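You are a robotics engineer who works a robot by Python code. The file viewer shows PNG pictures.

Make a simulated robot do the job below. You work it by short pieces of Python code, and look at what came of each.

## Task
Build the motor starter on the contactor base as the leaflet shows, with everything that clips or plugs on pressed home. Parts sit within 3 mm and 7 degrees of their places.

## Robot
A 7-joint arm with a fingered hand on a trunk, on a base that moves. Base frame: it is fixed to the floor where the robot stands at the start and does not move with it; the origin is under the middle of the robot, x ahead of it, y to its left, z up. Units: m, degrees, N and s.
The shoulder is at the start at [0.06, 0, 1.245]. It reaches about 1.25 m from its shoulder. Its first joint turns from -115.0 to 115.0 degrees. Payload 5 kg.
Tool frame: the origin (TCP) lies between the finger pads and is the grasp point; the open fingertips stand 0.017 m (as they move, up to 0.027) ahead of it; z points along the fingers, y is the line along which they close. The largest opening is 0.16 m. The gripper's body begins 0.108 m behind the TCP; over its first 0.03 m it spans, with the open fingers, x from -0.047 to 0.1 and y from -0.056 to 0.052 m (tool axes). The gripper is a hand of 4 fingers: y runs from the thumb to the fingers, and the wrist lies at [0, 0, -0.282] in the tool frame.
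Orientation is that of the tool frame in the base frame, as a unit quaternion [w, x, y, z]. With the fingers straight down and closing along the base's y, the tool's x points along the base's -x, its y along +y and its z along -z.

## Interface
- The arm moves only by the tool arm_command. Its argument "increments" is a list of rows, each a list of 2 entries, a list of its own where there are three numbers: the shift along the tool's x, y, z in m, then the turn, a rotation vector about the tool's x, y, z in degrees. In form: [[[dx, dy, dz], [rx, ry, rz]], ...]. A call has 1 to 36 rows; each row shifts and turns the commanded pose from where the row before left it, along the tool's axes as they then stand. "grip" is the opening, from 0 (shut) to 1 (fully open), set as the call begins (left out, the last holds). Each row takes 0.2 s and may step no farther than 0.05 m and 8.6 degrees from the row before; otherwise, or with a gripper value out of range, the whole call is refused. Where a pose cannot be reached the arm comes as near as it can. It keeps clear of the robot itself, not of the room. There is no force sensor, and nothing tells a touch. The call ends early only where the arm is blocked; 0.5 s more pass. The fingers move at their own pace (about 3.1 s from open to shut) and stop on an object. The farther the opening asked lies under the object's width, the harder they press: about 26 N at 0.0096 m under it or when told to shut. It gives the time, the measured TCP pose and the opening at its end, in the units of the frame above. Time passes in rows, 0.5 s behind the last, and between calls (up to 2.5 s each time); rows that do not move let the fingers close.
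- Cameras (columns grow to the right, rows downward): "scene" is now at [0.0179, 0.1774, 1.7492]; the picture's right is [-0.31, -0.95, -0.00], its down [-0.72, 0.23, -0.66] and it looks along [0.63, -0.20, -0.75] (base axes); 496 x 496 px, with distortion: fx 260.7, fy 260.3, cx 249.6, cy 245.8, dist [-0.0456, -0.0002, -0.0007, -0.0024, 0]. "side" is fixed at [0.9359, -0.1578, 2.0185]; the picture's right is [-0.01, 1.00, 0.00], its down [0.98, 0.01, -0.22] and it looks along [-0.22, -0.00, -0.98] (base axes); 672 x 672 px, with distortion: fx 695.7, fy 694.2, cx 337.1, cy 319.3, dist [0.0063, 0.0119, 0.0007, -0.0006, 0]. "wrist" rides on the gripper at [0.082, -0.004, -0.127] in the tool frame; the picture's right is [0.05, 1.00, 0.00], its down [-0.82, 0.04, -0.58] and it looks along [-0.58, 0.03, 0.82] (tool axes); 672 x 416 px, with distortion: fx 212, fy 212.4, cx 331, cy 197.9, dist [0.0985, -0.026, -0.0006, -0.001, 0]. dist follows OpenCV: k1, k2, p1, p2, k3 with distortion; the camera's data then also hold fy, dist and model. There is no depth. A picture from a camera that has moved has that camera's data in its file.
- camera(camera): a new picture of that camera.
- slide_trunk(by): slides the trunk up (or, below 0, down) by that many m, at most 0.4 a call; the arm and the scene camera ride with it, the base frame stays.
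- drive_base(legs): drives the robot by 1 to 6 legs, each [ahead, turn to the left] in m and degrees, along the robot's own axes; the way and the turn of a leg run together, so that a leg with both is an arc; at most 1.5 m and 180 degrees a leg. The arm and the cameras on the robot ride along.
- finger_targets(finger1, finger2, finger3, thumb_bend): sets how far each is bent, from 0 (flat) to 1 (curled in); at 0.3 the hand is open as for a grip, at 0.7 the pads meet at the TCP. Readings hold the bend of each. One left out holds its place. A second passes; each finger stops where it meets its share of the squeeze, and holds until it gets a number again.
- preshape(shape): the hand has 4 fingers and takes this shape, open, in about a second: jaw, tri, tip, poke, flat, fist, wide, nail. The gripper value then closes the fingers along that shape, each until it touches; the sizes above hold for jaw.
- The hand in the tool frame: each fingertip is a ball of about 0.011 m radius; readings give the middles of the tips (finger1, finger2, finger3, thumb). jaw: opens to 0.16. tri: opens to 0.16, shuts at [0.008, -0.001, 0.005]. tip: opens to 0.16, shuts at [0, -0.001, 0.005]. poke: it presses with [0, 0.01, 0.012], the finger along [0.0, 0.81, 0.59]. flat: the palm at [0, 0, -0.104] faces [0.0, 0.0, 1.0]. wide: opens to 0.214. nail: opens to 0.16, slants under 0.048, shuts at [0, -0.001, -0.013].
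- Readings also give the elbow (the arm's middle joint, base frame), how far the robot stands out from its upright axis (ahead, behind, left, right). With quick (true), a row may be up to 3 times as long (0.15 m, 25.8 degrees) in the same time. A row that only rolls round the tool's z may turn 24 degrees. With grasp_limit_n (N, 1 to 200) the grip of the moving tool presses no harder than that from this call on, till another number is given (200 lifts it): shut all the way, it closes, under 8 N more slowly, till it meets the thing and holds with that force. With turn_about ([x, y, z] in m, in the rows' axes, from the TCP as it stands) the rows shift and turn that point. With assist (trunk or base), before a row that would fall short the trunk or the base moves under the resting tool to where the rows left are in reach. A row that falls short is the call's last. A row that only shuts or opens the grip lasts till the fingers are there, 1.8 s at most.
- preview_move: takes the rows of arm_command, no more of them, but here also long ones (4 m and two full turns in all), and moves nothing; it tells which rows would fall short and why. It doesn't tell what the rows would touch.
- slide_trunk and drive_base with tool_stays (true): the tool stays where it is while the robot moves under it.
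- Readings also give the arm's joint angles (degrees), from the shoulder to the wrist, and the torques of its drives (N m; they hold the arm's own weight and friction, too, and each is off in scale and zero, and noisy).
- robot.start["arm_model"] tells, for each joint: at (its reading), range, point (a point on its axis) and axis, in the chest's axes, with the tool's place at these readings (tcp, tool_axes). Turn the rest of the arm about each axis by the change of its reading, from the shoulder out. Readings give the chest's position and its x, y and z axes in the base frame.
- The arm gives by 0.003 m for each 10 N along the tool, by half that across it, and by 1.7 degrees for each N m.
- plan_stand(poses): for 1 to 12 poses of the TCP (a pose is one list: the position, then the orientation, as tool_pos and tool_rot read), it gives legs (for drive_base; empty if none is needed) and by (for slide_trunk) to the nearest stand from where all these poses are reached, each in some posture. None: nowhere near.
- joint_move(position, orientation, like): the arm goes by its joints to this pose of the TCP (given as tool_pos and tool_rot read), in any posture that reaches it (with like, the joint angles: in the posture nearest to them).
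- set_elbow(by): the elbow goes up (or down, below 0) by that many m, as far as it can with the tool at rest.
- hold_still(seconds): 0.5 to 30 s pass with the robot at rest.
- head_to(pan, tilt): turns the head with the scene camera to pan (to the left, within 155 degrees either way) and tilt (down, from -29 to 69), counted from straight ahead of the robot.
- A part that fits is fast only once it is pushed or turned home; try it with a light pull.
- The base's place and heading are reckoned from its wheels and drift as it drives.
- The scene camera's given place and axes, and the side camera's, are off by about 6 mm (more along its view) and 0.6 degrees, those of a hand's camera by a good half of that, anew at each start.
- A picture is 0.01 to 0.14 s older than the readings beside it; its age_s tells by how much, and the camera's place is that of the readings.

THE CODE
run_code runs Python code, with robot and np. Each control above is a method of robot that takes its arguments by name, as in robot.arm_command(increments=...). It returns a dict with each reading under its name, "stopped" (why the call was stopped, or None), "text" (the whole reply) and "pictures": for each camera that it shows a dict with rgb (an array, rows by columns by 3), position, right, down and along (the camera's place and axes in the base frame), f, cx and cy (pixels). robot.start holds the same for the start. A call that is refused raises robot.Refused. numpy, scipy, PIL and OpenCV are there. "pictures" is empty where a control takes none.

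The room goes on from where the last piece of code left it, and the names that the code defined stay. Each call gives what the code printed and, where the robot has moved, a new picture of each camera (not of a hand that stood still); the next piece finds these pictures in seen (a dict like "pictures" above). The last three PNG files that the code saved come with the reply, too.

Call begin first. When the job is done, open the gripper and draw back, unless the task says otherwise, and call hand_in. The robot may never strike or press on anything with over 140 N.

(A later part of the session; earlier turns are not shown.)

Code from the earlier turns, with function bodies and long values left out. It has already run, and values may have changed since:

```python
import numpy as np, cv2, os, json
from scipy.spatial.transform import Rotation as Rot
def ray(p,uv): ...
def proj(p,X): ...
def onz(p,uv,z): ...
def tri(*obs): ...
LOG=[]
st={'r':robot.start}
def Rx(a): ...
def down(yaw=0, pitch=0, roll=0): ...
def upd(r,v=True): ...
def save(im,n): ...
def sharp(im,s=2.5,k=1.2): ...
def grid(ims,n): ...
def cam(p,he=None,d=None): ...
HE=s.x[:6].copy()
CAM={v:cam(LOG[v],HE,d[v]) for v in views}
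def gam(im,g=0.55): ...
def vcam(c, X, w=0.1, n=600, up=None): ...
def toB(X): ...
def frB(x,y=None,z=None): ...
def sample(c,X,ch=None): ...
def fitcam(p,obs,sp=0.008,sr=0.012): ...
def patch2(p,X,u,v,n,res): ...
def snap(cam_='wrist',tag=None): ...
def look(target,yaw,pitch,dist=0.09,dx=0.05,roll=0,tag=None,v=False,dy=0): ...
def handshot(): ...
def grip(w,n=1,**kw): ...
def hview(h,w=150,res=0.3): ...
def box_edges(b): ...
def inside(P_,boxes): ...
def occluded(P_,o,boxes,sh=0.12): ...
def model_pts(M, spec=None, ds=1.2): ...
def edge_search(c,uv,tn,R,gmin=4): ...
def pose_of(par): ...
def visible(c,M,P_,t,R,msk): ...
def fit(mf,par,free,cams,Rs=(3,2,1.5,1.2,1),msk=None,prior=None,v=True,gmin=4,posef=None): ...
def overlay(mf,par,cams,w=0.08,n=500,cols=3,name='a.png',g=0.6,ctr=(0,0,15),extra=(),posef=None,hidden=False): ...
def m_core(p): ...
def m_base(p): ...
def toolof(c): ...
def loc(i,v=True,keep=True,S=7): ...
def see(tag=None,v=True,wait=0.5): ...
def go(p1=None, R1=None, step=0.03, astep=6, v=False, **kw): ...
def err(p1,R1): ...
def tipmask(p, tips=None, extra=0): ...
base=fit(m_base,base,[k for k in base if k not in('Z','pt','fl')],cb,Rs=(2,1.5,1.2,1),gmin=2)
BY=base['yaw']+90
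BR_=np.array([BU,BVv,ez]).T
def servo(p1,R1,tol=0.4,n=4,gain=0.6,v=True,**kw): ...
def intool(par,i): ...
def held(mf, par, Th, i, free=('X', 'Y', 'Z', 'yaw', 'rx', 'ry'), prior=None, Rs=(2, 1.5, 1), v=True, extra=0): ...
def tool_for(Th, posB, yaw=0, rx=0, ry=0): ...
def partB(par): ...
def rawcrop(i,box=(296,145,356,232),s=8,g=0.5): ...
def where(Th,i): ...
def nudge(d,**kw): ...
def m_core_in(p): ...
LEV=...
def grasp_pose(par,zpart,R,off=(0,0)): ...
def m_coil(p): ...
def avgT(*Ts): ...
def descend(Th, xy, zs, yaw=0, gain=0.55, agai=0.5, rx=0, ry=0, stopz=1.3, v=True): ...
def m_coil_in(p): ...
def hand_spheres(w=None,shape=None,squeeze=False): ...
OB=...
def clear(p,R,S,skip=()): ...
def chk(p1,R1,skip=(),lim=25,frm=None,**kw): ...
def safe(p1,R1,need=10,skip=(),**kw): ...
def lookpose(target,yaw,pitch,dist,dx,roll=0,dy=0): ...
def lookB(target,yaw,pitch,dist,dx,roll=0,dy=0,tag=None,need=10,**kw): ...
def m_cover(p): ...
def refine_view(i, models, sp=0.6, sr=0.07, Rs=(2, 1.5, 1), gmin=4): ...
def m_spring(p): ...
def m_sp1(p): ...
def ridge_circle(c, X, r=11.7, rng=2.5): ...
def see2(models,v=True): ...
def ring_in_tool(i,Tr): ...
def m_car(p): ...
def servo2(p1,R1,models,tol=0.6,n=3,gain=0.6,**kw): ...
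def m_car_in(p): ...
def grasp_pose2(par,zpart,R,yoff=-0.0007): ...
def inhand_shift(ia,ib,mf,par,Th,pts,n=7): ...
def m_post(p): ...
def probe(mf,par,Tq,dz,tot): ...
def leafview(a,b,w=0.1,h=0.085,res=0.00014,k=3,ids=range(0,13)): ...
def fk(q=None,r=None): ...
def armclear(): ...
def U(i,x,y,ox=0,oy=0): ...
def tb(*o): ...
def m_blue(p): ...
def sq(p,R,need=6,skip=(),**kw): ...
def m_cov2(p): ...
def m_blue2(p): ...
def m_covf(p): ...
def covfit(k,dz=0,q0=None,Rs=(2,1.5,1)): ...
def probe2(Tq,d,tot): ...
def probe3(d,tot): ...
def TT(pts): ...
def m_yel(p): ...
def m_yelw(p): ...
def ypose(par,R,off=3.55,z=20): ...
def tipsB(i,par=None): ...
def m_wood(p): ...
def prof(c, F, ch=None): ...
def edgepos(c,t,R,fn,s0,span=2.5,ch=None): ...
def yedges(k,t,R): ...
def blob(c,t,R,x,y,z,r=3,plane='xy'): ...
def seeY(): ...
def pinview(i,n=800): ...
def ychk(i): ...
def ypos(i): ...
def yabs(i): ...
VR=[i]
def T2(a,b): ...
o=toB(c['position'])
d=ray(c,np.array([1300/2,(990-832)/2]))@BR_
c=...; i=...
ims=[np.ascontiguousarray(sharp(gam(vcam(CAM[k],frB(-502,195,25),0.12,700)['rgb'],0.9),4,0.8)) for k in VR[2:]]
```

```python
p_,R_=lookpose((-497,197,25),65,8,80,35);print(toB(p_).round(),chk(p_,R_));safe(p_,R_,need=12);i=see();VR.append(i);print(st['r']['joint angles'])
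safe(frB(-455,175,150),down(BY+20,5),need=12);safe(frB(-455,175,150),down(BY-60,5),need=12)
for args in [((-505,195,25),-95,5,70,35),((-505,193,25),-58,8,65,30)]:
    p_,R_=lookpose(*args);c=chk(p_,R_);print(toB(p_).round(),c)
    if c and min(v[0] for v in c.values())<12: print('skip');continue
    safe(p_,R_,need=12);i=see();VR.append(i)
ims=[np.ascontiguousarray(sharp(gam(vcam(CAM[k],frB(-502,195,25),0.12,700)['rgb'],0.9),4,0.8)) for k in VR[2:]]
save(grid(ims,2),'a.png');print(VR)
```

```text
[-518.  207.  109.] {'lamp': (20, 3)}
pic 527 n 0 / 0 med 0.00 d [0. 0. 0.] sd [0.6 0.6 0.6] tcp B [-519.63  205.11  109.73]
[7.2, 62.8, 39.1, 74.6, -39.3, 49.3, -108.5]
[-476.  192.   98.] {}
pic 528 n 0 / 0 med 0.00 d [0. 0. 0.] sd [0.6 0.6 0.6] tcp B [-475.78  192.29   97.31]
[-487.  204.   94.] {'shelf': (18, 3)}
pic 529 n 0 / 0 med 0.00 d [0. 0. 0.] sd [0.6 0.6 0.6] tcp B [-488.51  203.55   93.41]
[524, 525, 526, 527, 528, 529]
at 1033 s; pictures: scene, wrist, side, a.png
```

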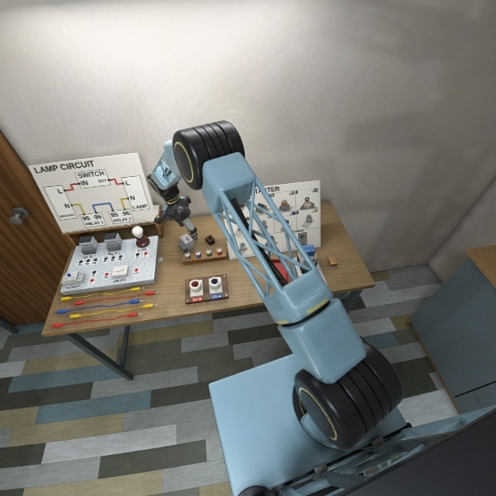

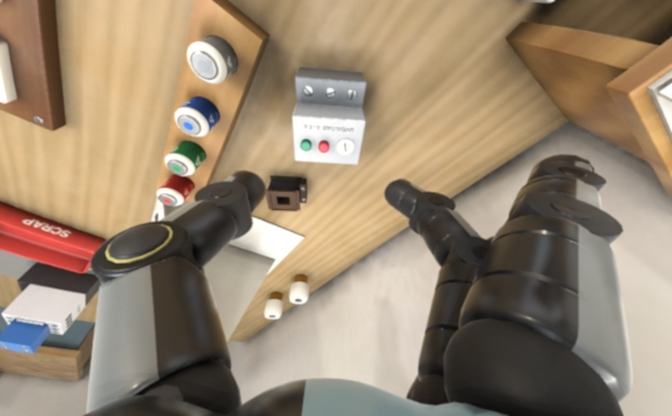

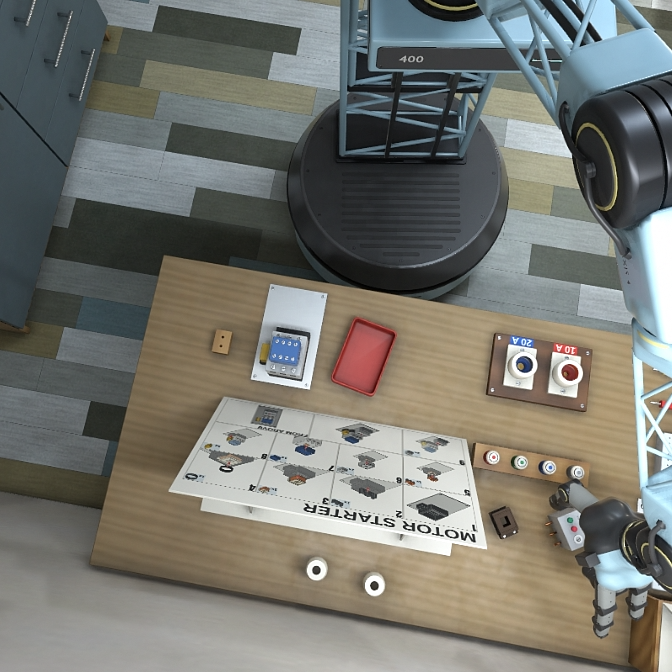

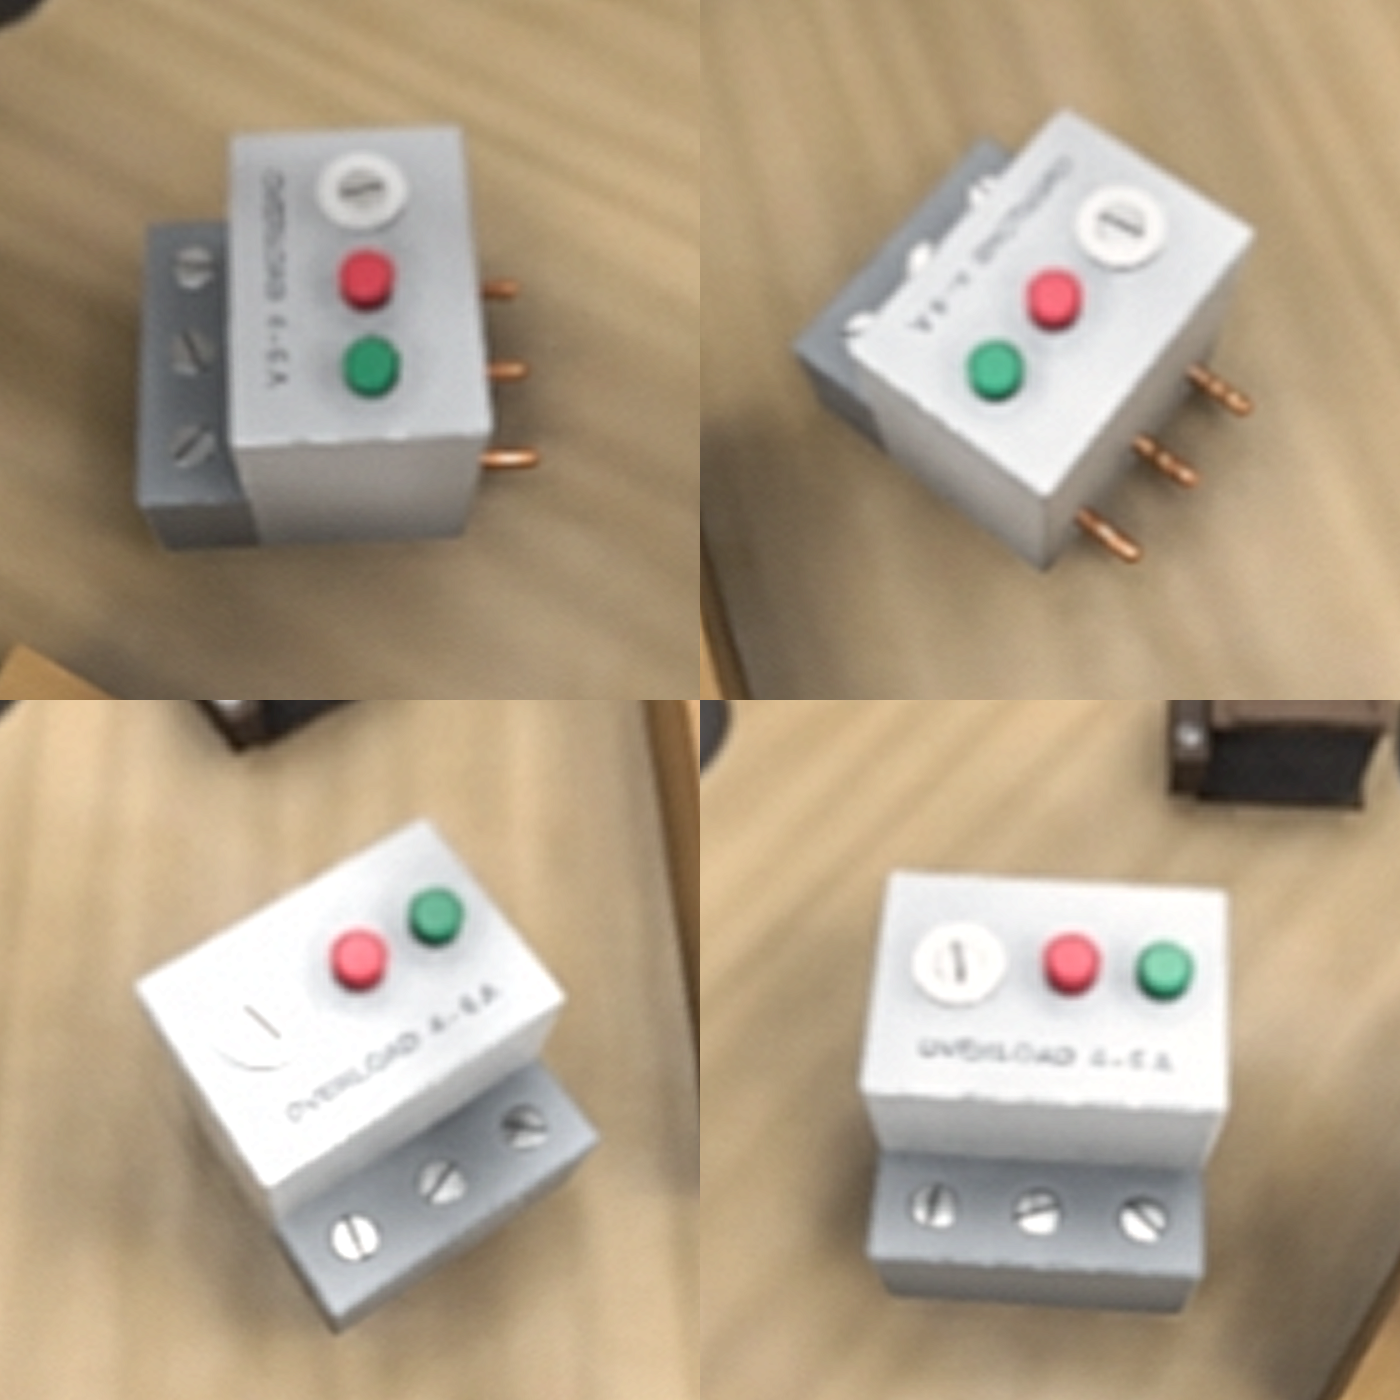

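```python
def m_rel(p):
    a,d,d2,h,h2=p['a'],p['d'],p['d2'],p['h'],p['h2']
    ci=[((p[k],-p['by'],h+p['bh']),p['br'],(1,0,0),(0,1,0)) for k in('bx1','bx2')]+[((k*p['sp'],-p['sy'],h2+0.6),p['sr'],(1,0,0),(0,1,0)) for k in(-1,0,1)]
    sg=[((s*a,-d,0),(s*a,-d,h2)) for s in(-1,1)]
    return dict(boxes=[(-a,a,-d,0,0,h),(-a,a,-d2,-d,0,h2)],circles=ci,segs=sg)
Vv=[vcam(CAM[k],frB(-502,195,25),0.12,700) for k in VR[2:]]
br=TT([(493,432),(1043,495),(425,820),(1227,891)]);bl=TT([(462,127),(1254,233),(137,985),(890,871)])
fr=TT([(232,444),(848,343),(566,998),(1227,1108)]);fl=TT([(232,134),(1066,108),(270,1184),(860,1090)])
sr=TT([(139,503),(793,346),(600,1137),(1202,1275)]);TT([(148,224),(984,136),(339,1313),(868,1253)])
g1=TT([(371,364),(996,368),(436,912),(1165,968)]);g2=TT([(366,276),(1053,296),(358,956),(1071,960)])
for a,b in(((538,459),(1138,556)),((526,371),(1196,481)),((517,289),(1251,408))): TT([a,b])
yw=np.degrees(np.arctan2(*(br-bl)[[1,0]]));X=frB(*((br+bl)/2)[:2],-5.3)*1000;print(yw)
rel=dict(X=X[0],Y=X[1],Z=X[2],yaw=BY-90+yw,rx=0,ry=0,a=26.7,d=37.5,d2=56,h=55,h2=28,bx1=3,bx2=17,by=17,bh=4,br=4,sp=17,sy=47,sr=3.6)
overlay(m_rel,rel,[CAM[k] for k in VR[2:]],w=0.12,n=600,cols=2,ctr=(0,-25,30),g=0.9);
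```

```text
[-472.2  182.1   49.7] 5.5
[-499.4  227.9   49.4] 4.7
[-504.3  163.1   50.3] 5.7
[-531.5  208.6   49.8] 9.5
[-519.4  154.    24.1] 7.6
[-546.6  199.2   24.3] 6.3
[-491.5  182.    53.9] 7.3
[-498.7  193.9   54.7] 7.1
[-465.7  197.    12.4] 0.2
[-474.7  212.2   10.5] 0.4
[-483.5  227.1   10.2] 0.4
-59.26747513925595
at 1033 s; pictures: a.png
```

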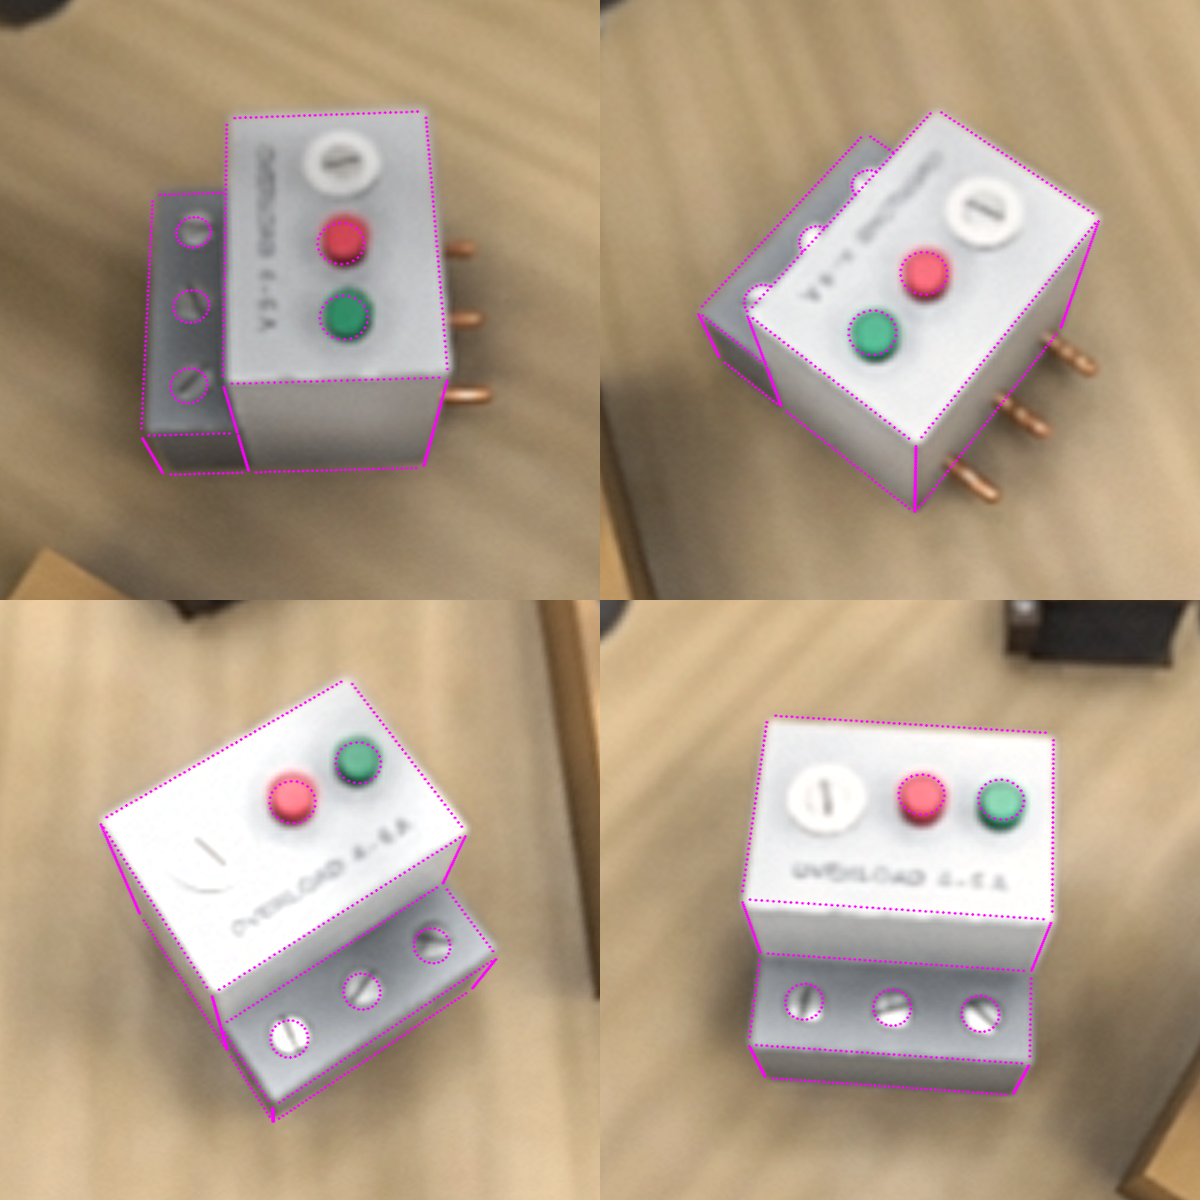

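```python
for k in range(4):
    rel=fit(m_rel,rel,['X','Y','yaw','a','d','d2','h','h2','bx1','bx2','by','bh','br','sp','sy','sr'],[tipmask(i) for i in VR],Rs=(2,1.5,1),v=k==3)
    for i in VR[2:]: refine_view(i,[(m_rel,rel)])
bR,aR=partB(rel);st['est']=toolof(CAM[VR[-1]])
tr,Rr=pose_of(rel)
for k,pts in enumerate(((((538,459),(1138,556))),((526,371),(1196,481)),((517,289),(1251,408)))):
    rays=[]
    for (x,y),kk in zip(pts,(0,1)):
        d=ray(Vv[kk],np.array([x%700,y%700],float));uv=proj(Vv[kk] if False else cam(LOG[VR[2+kk]],HE,np.zeros(6)),Vv[kk]['position']+d*0.2);rays.append((CAM[VR[2+kk]],uv))
    X,e=tri(*rays);print('pin tip',((X-tr)@Rr*1000).round(2))
X=frB(0,-48.9,0)*1000;relT=dict(rel,X=X[0],Y=X[1],Z=X[2],yaw=BY-90)
OB['tray']=((-127,-3,6),(42,62,12),-9)
for zg,pit in((30,0),(34,0),(38,0),(30,10),(34,10),(30,20),(26,25)):
    R1=down(BY,pit)@Rx(1.7*LEV);R0=down(BY+aR[0],pit)@Rx(1.7*LEV)
    p1=grasp_pose(relT,zg,R1,off=(0,-21));p0=grasp_pose(rel,zg,R0,off=(0,-21))
    print(zg,pit,'place',chk(p1,R1,frm=(p1+BR_@np.array([0,-0.02,0]),R1),w=0.05,squeeze=True,lim=20),'| open',chk(p1,R1,frm=(p1+[0,0,0.05],R1),w=0.066,lim=20),'| pick',chk(p0,R0,frm=(p0+[0,0,0.05],R0),w=0.07,squeeze=True,lim=20,skip=('relay',)))
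```

```text
X=1040.18(0.03) Y=204.54(0.03) yaw=-158.06(0.05) a=26.78(0.02) d=37.63(0.04) d2=55.54(0.05) h=55.15(0.06) h2=29.06(0.10) bx1=3.02(0.09) bx2=17.01(0.08) by=16.86(0.07) bh=3.33(0.15) br=4.65(0.04) sp=16.97(0.06) sy=46.72(0.06) sr=3.41(0.03)
  res [(514, 0.24), (475, 0.19), (443, 0.22), (427, 0.19), (477, 0.19), (469, 0.15)]
  part in B [-485.33  205.16   -5.3 ] yaw,rx,ry [-58.95   0.     0.  ]
pin tip [17.21 12.73 16.3 ]
pin tip [-0.54 12.84 14.4 ]
pin tip [-17.91  12.97  14.15]
30 0 place {'tray': (5, 3), 'front': (10, 2)} | open {'front': (14, 2)} | pick {'table': (17, 2), 'rack': (14, 2), 'shelf': (6, 3), 'f0': (9, 2), 'f1': (5, 2)}
34 0 place {'tray': (9, 3), 'front': (10, 2)} | open {'front': (14, 2)} | pick {'rack': (15, 2), 'shelf': (6, 3), 'f0': (10, 2), 'f1': (6, 2)}
38 0 place {'tray': (13, 3), 'front': (11, 2)} | open {'front': (15, 2)} | pick {'rack': (17, 2), 'shelf': (6, 3), 'f0': (10, 2), 'f1': (8, 2)}
30 10 place {'tray': (10, 3), 'front': (10, 2)} | open {'front': (14, 2)} | pick {'table': (17, 2), 'rack': (13, 2), 'shelf': (3, 3), 'f0': (4, 2), 'f1': (4, 2)}
34 10 place {'tray': (14, 3), 'front': (10, 2)} | open {'front': (14, 2)} | pick {'rack': (15, 2), 'shelf': (3, 3), 'f0': (6, 2), 'f1': (5, 2)}
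30 20 place {'table': (17, 3), 'tray': (15, 3), 'front': (10, 2)} | open {'front': (14, 2)} | pick {'table': (12, 3), 'rack': (12, 2), 'shelf': (1, 3), 'f0': (0, 2), 'f1': (4, 2)}
26 25 place {'table': (11, 3), 'tray': (13, 3), 'front': (10, 2)} | open {'table': (18, 2), 'front': (14, 2)} | pick {'table': (6, 3), 'rack': (8, 2), 'shelf': (0, 3), 'f0': (-5, 2), 'f1': (3, 2)}
at 1033 s; pictures: none, as the robot has not moved
```

```python
Rr0=down(BY+aR[0],0)@Rx(1.7*LEV);pg=grasp_pose(rel,32.5,Rr0,off=(0,-21));MR=[(m_rel,rel)]
grip(0.068,3)
print(chk(pg+[0,0,0.05],Rr0,skip=('relay',)),chk(pg,Rr0,frm=(pg+[0,0,0.05],Rr0),skip=('relay',)))
i=servo2(pg+[0,0,0.045],Rr0,MR,tol=0.8,n=2,step=0.01);VR.append(i)
i=servo2(pg+[0,0,0.018],Rr0,MR,tol=0.8,n=2,step=0.008);VR.append(i)
i=servo2(pg,Rr0,MR,tol=0.5,n=3,gain=0.5,step=0.006);VR.append(i)
overlay(m_rel,rel,[CAM[k] for k in VR[-2:]],w=0.14,n=750,cols=2,ctr=(0,-25,30),g=0.9);print(tipsB(i,rel).round(1))
```

```text
w 0.069 [[0.0294, 0.1249, -0.0152], [-0.0001, 0.0451, 0.0058], [-0.0296, 0.1249, -0.015], [-0.0008, -0.0474, 0.0041]] None
{'shelf': (6, 3)} {'table': (19, 2), 'rack': (15, 2), 'shelf': (6, 3), 'f0': (10, 2), 'f1': (6, 2)}
pic 530   err B mm [-0.44 -0.44 -0.18] deg [ 0.42 -0.35 -0.06]
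pic 531   err B mm [ 0.16 -0.    0.23] deg [ 0.02  0.23 -0.02]
pic 532   err B mm [-0.49 -0.4  -0.48] deg [-0.02  0.23 -0.07]
[[-44.8 -21.5  32.5]
 [ 47.7 -20.9  31.3]]
at 1039 s; pictures: scene, wrist, side, a.png
```

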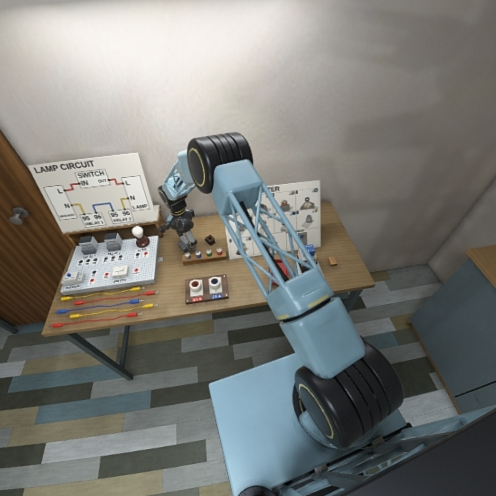

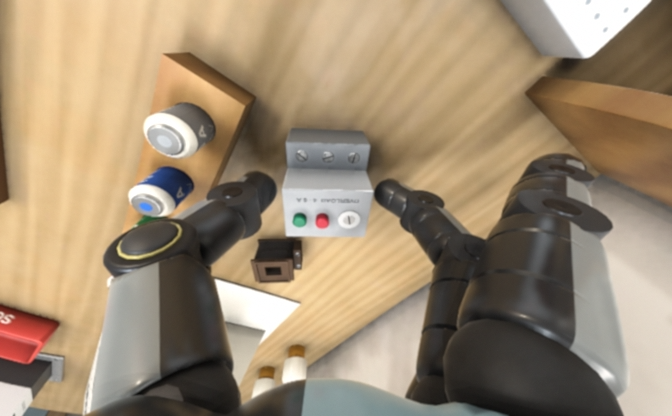

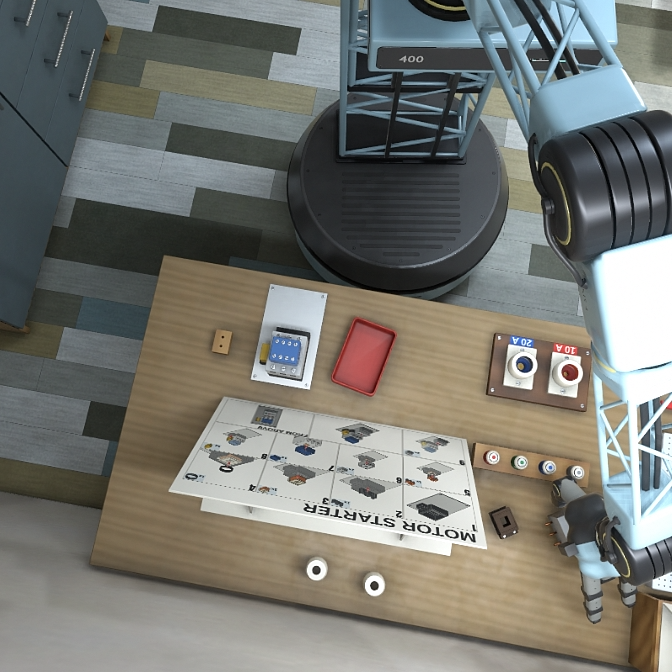

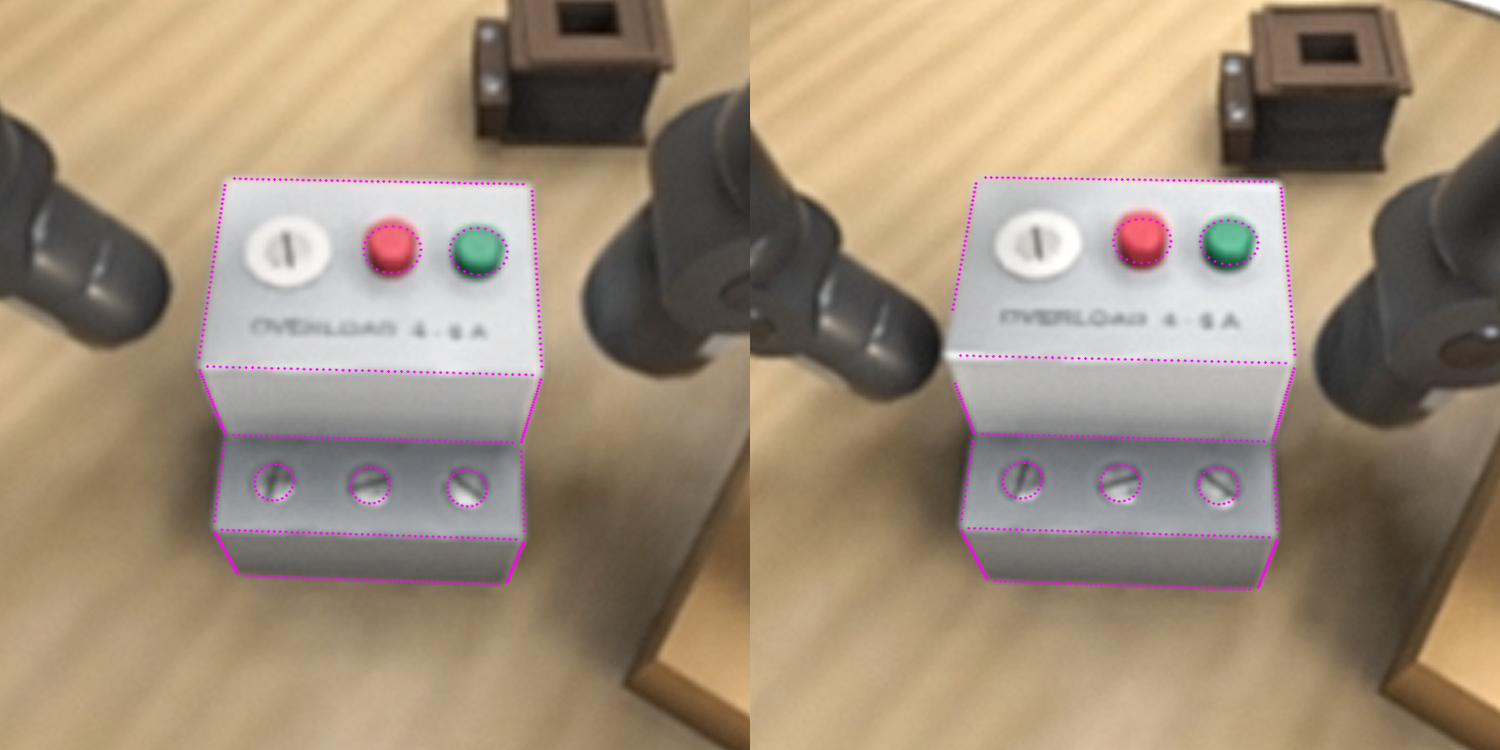

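```python
rel=fit(m_rel,rel,['X','Y','yaw','a','d','d2','h','h2','bx1','bx2','by','bh','br','sp','sy','sr'],[tipmask(i) for i in VR],Rs=(1.5,1))
grip(0.057,2);grip(0.0,3,grasp_limit_n=20);upd(robot.hold_still(seconds=1),False)
i=see(v=False);q=fit(m_rel,rel,['X','Y','Z','yaw','rx','ry'],[tipmask(i,extra=-0.001)],Rs=(3,2,1.5,1));partB(q);Tr=intool(q,i);print((Tr[0]*1000).round(2))
nudge([0,0,10],step=0.003);i=see(v=False);q2,Tr2=held(m_rel,rel,Tr,i,extra=-0.001);partB(q2)
nudge([5,0,25],step=0.008);i=see(v=False);q2,Tr3=held(m_rel,rel,Tr2,i,extra=-0.001);partB(q2)
overlay(m_rel,q2,[CAM[i]],w=0.14,n=750,ctr=(0,-25,30),g=0.9);
```

```text
X=1040.23(0.03) Y=204.44(0.03) yaw=-158.02(0.04) a=26.76(0.02) d=37.75(0.04) d2=55.71(0.04) h=55.05(0.05) h2=29.14(0.07) bx1=2.98(0.07) bx2=17.02(0.06) by=16.96(0.07) bh=3.49(0.13) br=4.68(0.03) sp=16.96(0.05) sy=46.85(0.06) sr=3.43(0.03)
  res [(513, 0.23), (474, 0.19), (440, 0.22), (421, 0.22), (470, 0.19), (469, 0.16), (487, 0.19), (488, 0.24), (475, 0.26)]
w 0.0568 [[0.0299, 0.1239, -0.0148], [0.0, 0.0389, 0.0061], [-0.0305, 0.1215, -0.0114], [-0.0003, -0.0416, 0.0042]] None
w 0.048 [[0.0294, 0.0953, 0.0041], [-0.0002, 0.0344, 0.0055], [-0.0297, 0.0986, 0.003], [0.0002, -0.0375, 0.0034]] None
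X=1040.56(0.23) Y=204.56(0.12) Z=822.41(0.15) yaw=-158.13(0.19) rx=0.97(0.13) ry=-0.15(0.24)
  res [(425, 0.22)]
  part in B [-485.41  205.53   -4.19] yaw,rx,ry [-59.03   0.97  -0.15]
[-22.05  -1.2   35.63]
X=1040.53(0.25) Y=203.66(0.14) Z=833.06(0.15) yaw=-158.62(0.22) rx=1.13(0.14) ry=-0.55(0.26)
  res [(427, 0.26)]
  in tool [-22.21  -1.68  35.52] moved [-0.16 -0.48 -0.11] [ 0.36 -0.18  0.47] w 0.048
  part in B [-484.51  205.65    6.46] yaw,rx,ry [-59.51   1.13  -0.55]
X=1041.10(0.26) Y=199.05(0.15) Z=857.16(0.15) yaw=-157.93(0.23) rx=1.00(0.13) ry=0.23(0.27)
  res [(427, 0.28)]
  in tool [-22.    -1.01  35.52] moved [0.21 0.67 0.  ] [-0.74  0.18 -0.69] w 0.048
  part in B [-480.04  206.94   30.56] yaw,rx,ry [-58.83   1.     0.23]
at 1047 s; pictures: scene, wrist, side, a.png
```

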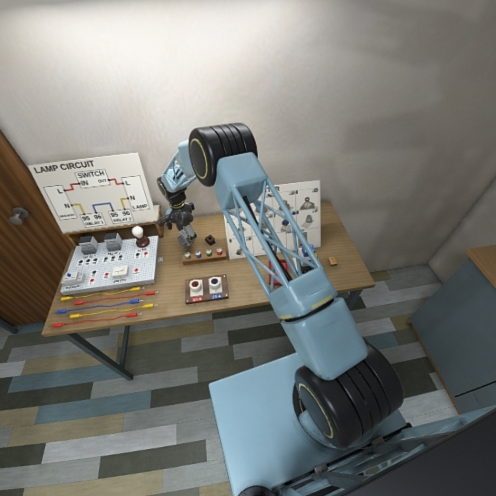

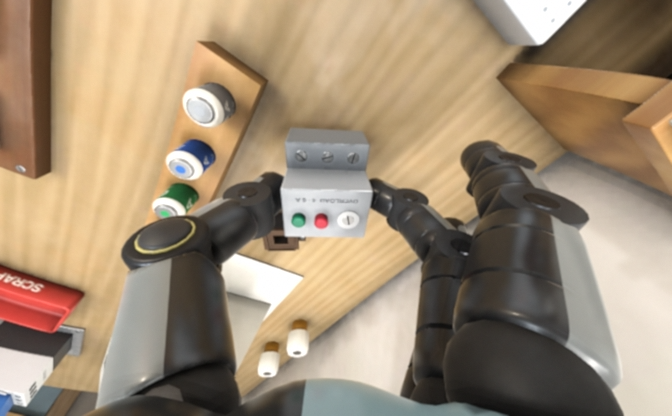

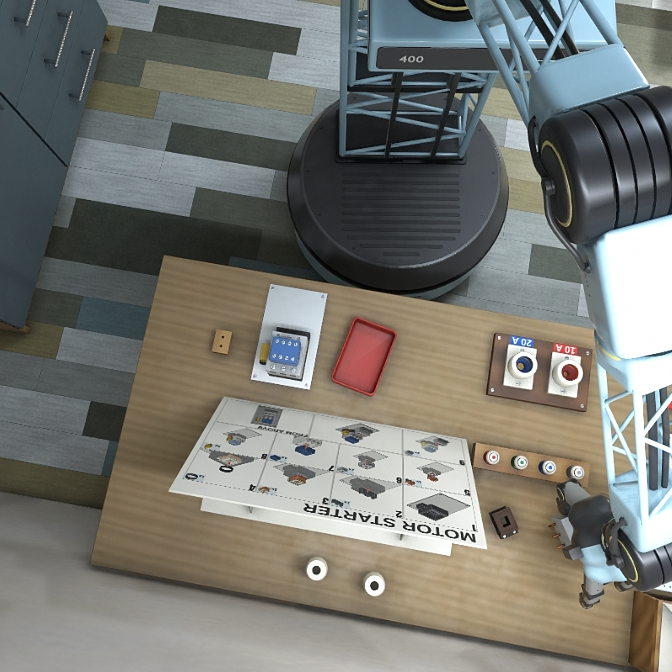

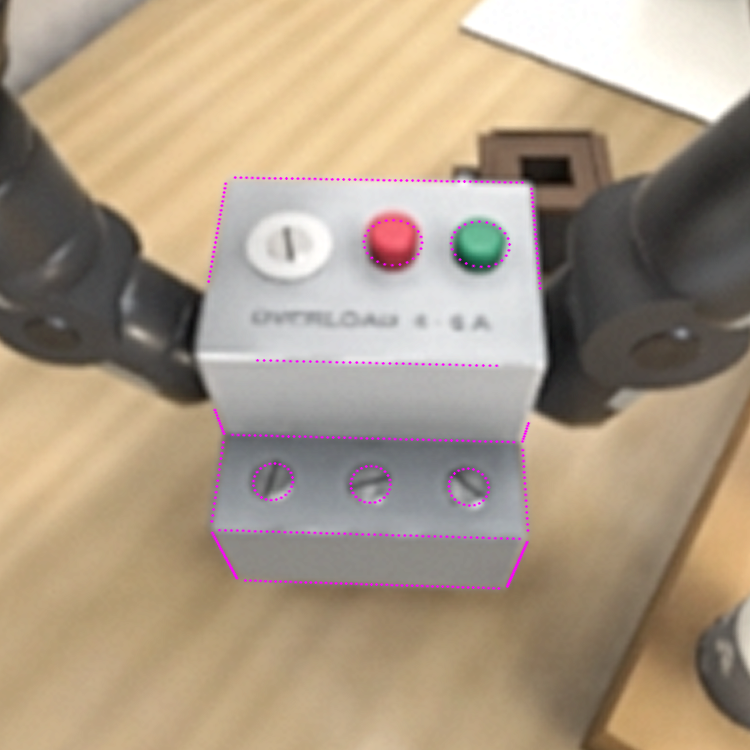

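```python
c=dict(CAM[532]);c['mask']=tipmask(533,extra=-0.001)['mask'];qb=fit(m_rel,rel,['X','Y','Z','yaw','rx','ry'],[c],Rs=(2,1.5,1));partB(qb);partB(rel)
OB.pop('relay');R_=st['est'][1]
sq(frB(-485,185,130),R_,step=0.02);sq(frB(-470,120,210),R_,step=0.025);sq(frB(-440,-40,220),down(BY-45,0),step=0.025)
sq(frB(-200,-80,220),down(BY-20,0),step=0.025)
p1,R1=tool_for(Tr3,(0,-75,125));sq(p1,R1,step=0.025);print(st['r']['joint angles'],st['r']['elbow'])
i=see();q2,Tr4=held(m_rel,rel,Tr3,i,extra=-0.001);partB(q2)
```

```text
X=1040.26(0.27) Y=204.31(0.13) Z=821.97(0.16) yaw=-158.03(0.21) rx=0.68(0.13) ry=-0.10(0.29)
  res [(428, 0.27)]
  part in B [-485.11  205.27   -4.63] yaw,rx,ry [-58.93   0.68  -0.1 ]
  part in B [-485.23  205.23   -5.3 ] yaw,rx,ry [-58.91   0.     0.  ]
[47.3, 27.9, 21.8, 128.4, -19.9, 28.5, -90.6] [0.4266, -0.1854, 1.6638]
pic 536 n 64 / 65 med 0.10 d [-0.   0.4 -0.2] sd [0.13 0.17 0.22] tcp B [  0.4  -97.69 164.53]
X=685.96(0.08) Y=-231.11(0.20) Z=954.33(0.17) yaw=-99.51(0.17) rx=0.13(0.14) ry=-1.40(0.21)
  res [(393, 0.2)]
  in tool [-22.93  -1.06  36.25] moved [-0.93 -0.06  0.73] [ 0.86 -0.4   0.41] w 0.048
  part in B [  0.9  -75.64 127.73] yaw,rx,ry [-0.41  0.13 -1.4 ]
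at 1057 s; pictures: scene, wrist, side
```

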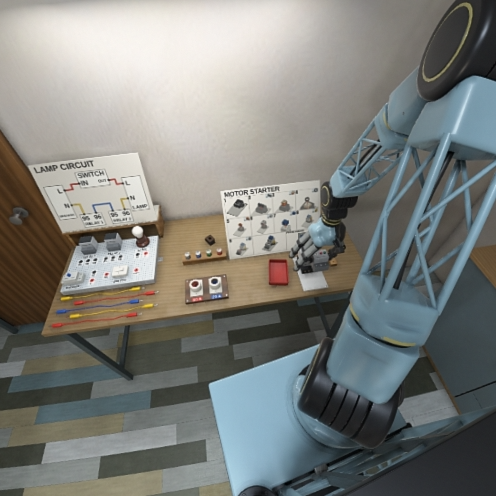

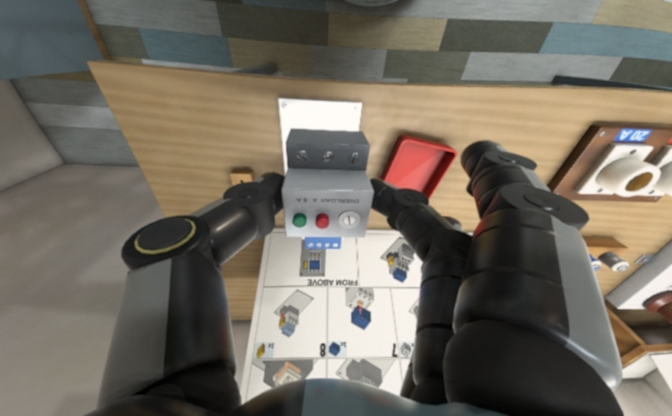

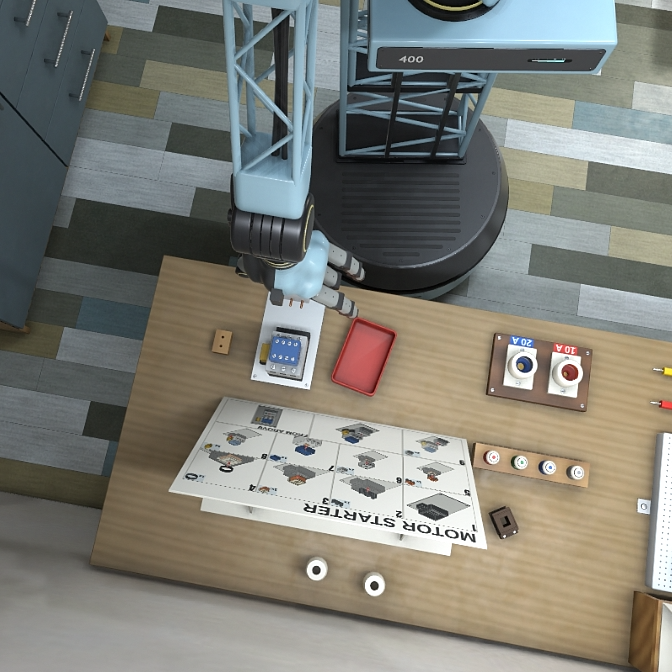

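```python
Tr5=avgT(Tr,Tr2,Tr3,Tr4,Tr4);Tr5=(np.array([Tr5[0][0],Tr5[0][1],0.0362]),Tr5[1])
print(chk(*tool_for(Tr5,(0,-70.5,0)),squeeze=True))
Tl=[]
for z in(60,25,10,4):
    i,b=descend(Tr5,(0,-70.5),[z],yaw=0,gain=0.6,agai=0.6,stopz=3) if z<60 else (go(*tool_for(Tr5,(0,-70.5,60)),step=0.015) and (see(),None))
    q2,T_=held(m_rel,rel,Tr5,i,extra=-0.001);partB(q2);Tl.append(T_)
overlay(m_rel,q2,[CAM[i]],w=0.17,n=900,ctr=(0,-15,30),g=0.9,extra=[(m_base,base,(0,255,0))]);print(st['r']['joint angles'],st['r']['joint torques'])
```

```text
{'table': (24, 2), 'tray': (7, 3)}
pic 537 n 37 / 37 med 0.10 d [0.4 0.1 0.5] sd [0.1  0.11 0.2 ] tcp B [ -0.62 -91.09  97.47]
X=692.84(0.11) Y=-230.12(0.22) Z=887.59(0.20) yaw=-99.10(0.19) rx=0.38(0.16) ry=0.10(0.22)
  res [(368, 0.25)]
  in tool [-22.88  -1.25  35.97] moved [-0.46 -0.05 -0.23] [ 0.4  -0.35  0.2 ] w 0.048
  part in B [ -1.16 -69.01  60.99] yaw,rx,ry [0.   0.38 0.1 ]
pic 538 aim z 25  held part in B [  0.15 -70.67  24.29] yaw,rx,ry [ 0.22 -0.18 -0.02]
X=691.43(0.19) Y=-231.48(0.29) Z=851.69(0.17) yaw=-99.19(0.24) rx=0.49(0.19) ry=-0.39(0.31)
  res [(353, 0.27)]
  in tool [-22.89  -1.43  35.38] moved [-0.46 -0.23 -0.82] [ 0.36 -0.68  0.29] w 0.048
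  part in B [  0.4  -70.19  25.09] yaw,rx,ry [-0.09  0.49 -0.39]
pic 539 aim z 10  held part in B [  0.96 -69.61   9.72] yaw,rx,ry [-0.16  0.09 -0.02]
X=691.74(0.13) Y=-232.82(0.26) Z=837.55(0.18) yaw=-99.74(0.22) rx=0.48(0.16) ry=-0.91(0.27)
  res [(365, 0.28)]
  in tool [-22.35  -1.88  34.94] moved [ 0.08 -0.67 -1.26] [ 0.89 -0.4   0.48] w 0.048
  part in B [  1.68 -69.66  10.95] yaw,rx,ry [-0.63  0.48 -0.91]
pic 540 aim z 4  held part in B [  0.19 -70.08   4.12] yaw,rx,ry [-0.16  0.06 -0.01]
X=691.81(0.17) Y=-231.49(0.28) Z=831.77(0.18) yaw=-99.42(0.23) rx=0.65(0.19) ry=-0.28(0.28)
  res [(366, 0.28)]
  in tool [-22.68  -1.33  35.14] moved [-0.26 -0.12 -1.06] [ 0.26 -0.59  0.14] w 0.048
  part in B [  0.35 -69.8    5.17] yaw,rx,ry [-0.31  0.65 -0.28]
[39.8, 42.0, 12.7, 126.5, -26.3, 15.7, -85.2] [-1.79, -38.62, 0.73, -5.23, 0.22, 0.12, -0.43]
at 1065 s; pictures: scene, wrist, side, a.png
```

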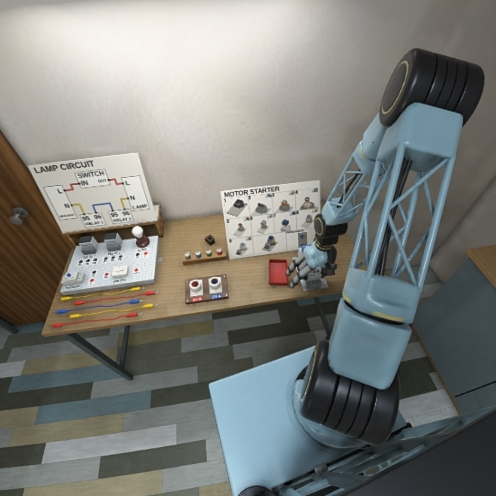

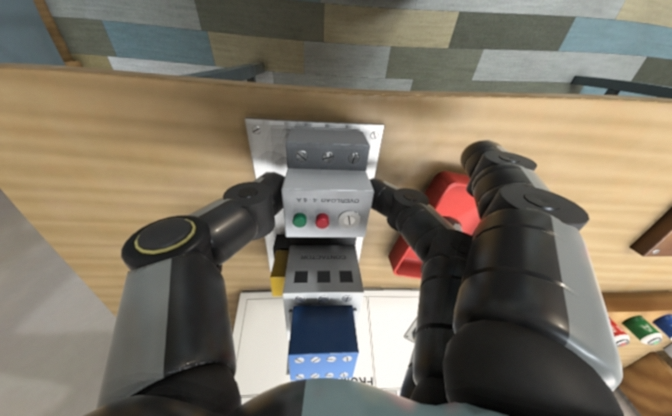

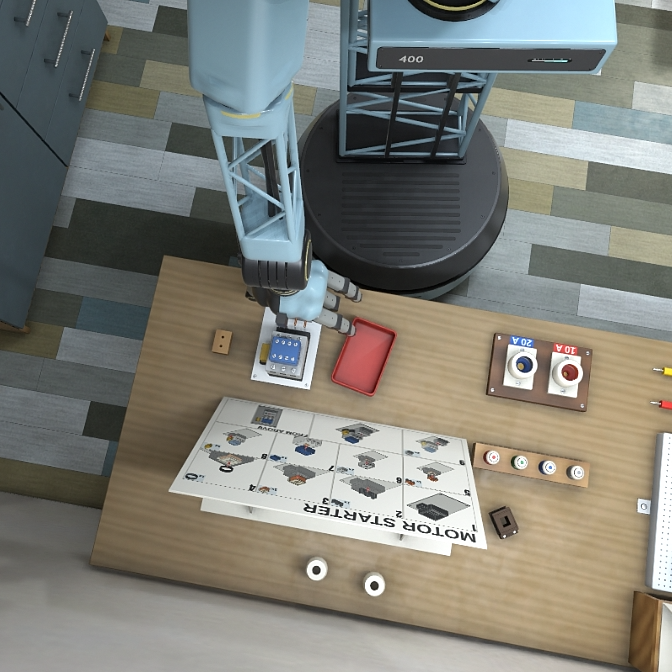

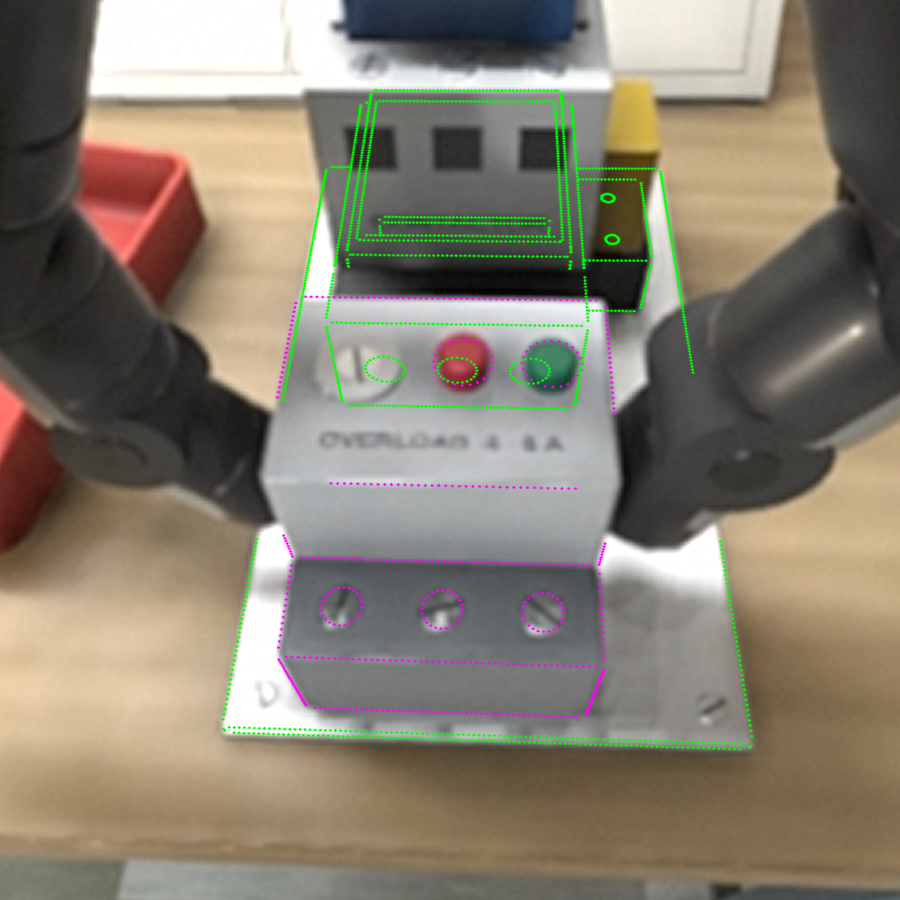

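```python
def relfit(i,Th,flat=True):
    tp,tR=toolof(CAM[i]);t=tp+tR@Th[0];a=Rot.from_matrix(tR@Th[1]).as_euler('ZXY',degrees=True)
    q=dict(rel,X=t[0]*1000,Y=t[1]*1000,Z=826.6 if flat else t[2]*1000,yaw=a[0],rx=0,ry=0)
    q=fit(m_rel,q,['X','Y','yaw'] if flat else ['X','Y','Z','yaw','rx','ry'],[tipmask(i,extra=-0.001)],Rs=(2,1.5,1),v=False)
    t2,R2=pose_of(q);return q,toB(t2),Rot.from_matrix(BR_.T@R2).as_euler('ZXY',degrees=True),toB(t)
def rstep(d,Th):
    if np.any(d): nudge(d)
    i=see(v=False);q,b,a,rg=relfit(i,Th);_,b2,a2,_=relfit(i,Th,False)
    print(i,'rigid',rg.round(2),'flat',b[:2].round(2),'yaw %.2f'%a[0],'free',b2.round(2),a2.round(2),'tau',st['r']['joint torques'][:4]);return i,q,b,rg
i,b=descend(Tr5,(0,-70.3),[2,1],yaw=0,gain=0.5,agai=0,stopz=3)
for dz in(0,-0.8,-0.8,-0.6):
    i,q,b,rg=rstep([0,0,dz],Tr5)
```

```text
pic 541 aim z 2  held part in B [  0.22 -69.71   1.9 ] yaw,rx,ry [-0.17  0.04 -0.04]
pic 542 aim z 1  held part in B [  0.43 -69.54   1.39] yaw,rx,ry [-0.18  0.06 -0.02]
543 rigid [  0.39 -69.53   1.33] flat [  0.29 -68.8 ] yaw -0.64 free [  1.   -69.38   2.61] [-0.7   0.73 -0.76] tau [-1.38, -38.22, 1.58, -5.38]
544 rigid [  0.27 -70.73   1.06] flat [  0.04 -70.14] yaw -0.26 free [  0.79 -70.77   2.16] [-0.5   0.43 -0.69] tau [-1.48, -38.42, 0.86, -4.62]
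545 rigid [  0.51 -70.38  -0.09] flat [  0.33 -70.17] yaw -0.11 free [  0.95 -70.38   0.91] [-0.51  0.36 -0.61] tau [-1.68, -38.9, 0.63, -3.99]
546 rigid [  0.17 -71.15  -0.71] flat [ -0.01 -71.23] yaw 0.02 free [  0.65 -71.11   0.25] [-0.48  0.41 -0.72] tau [-1.14, -38.8, 0.66, -5.03]
at 1071 s; pictures: scene, wrist, side
```

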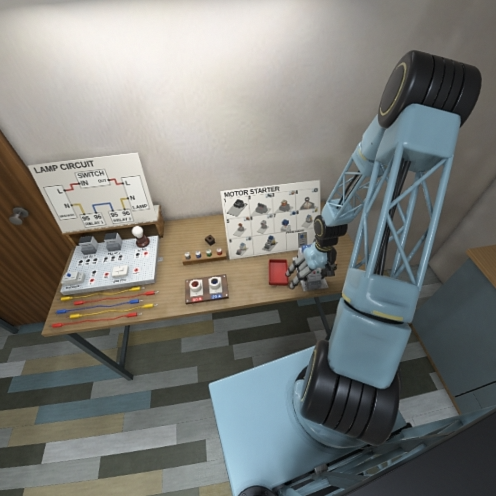

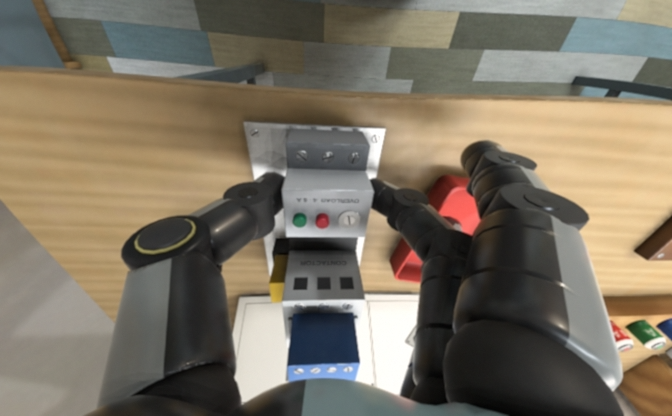

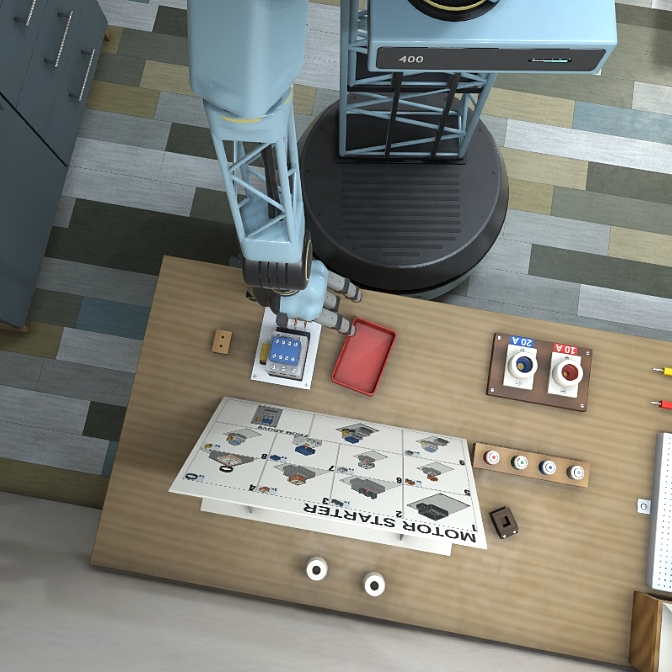

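```python
for dz in(-0.7,-0.7):
    i,q,b,rg=rstep([0,0,dz],Tr5)
```

```text
547 rigid [ -0.86 -70.82  -1.27] flat [ -0.78 -71.21] yaw -0.11 free [ -0.41 -70.8   -0.3 ] [-0.43  0.42 -0.59] tau [-0.98, -38.51, 1.23, -4.79]
548 rigid [ -0.71 -70.75  -1.77] flat [ -0.58 -71.4 ] yaw -0.05 free [ -0.27 -70.57  -0.54] [-0.51  0.76 -0.61] tau [-1.32, -37.74, 1.08, -4.74]
at 1072 s; pictures: scene, wrist, side
```

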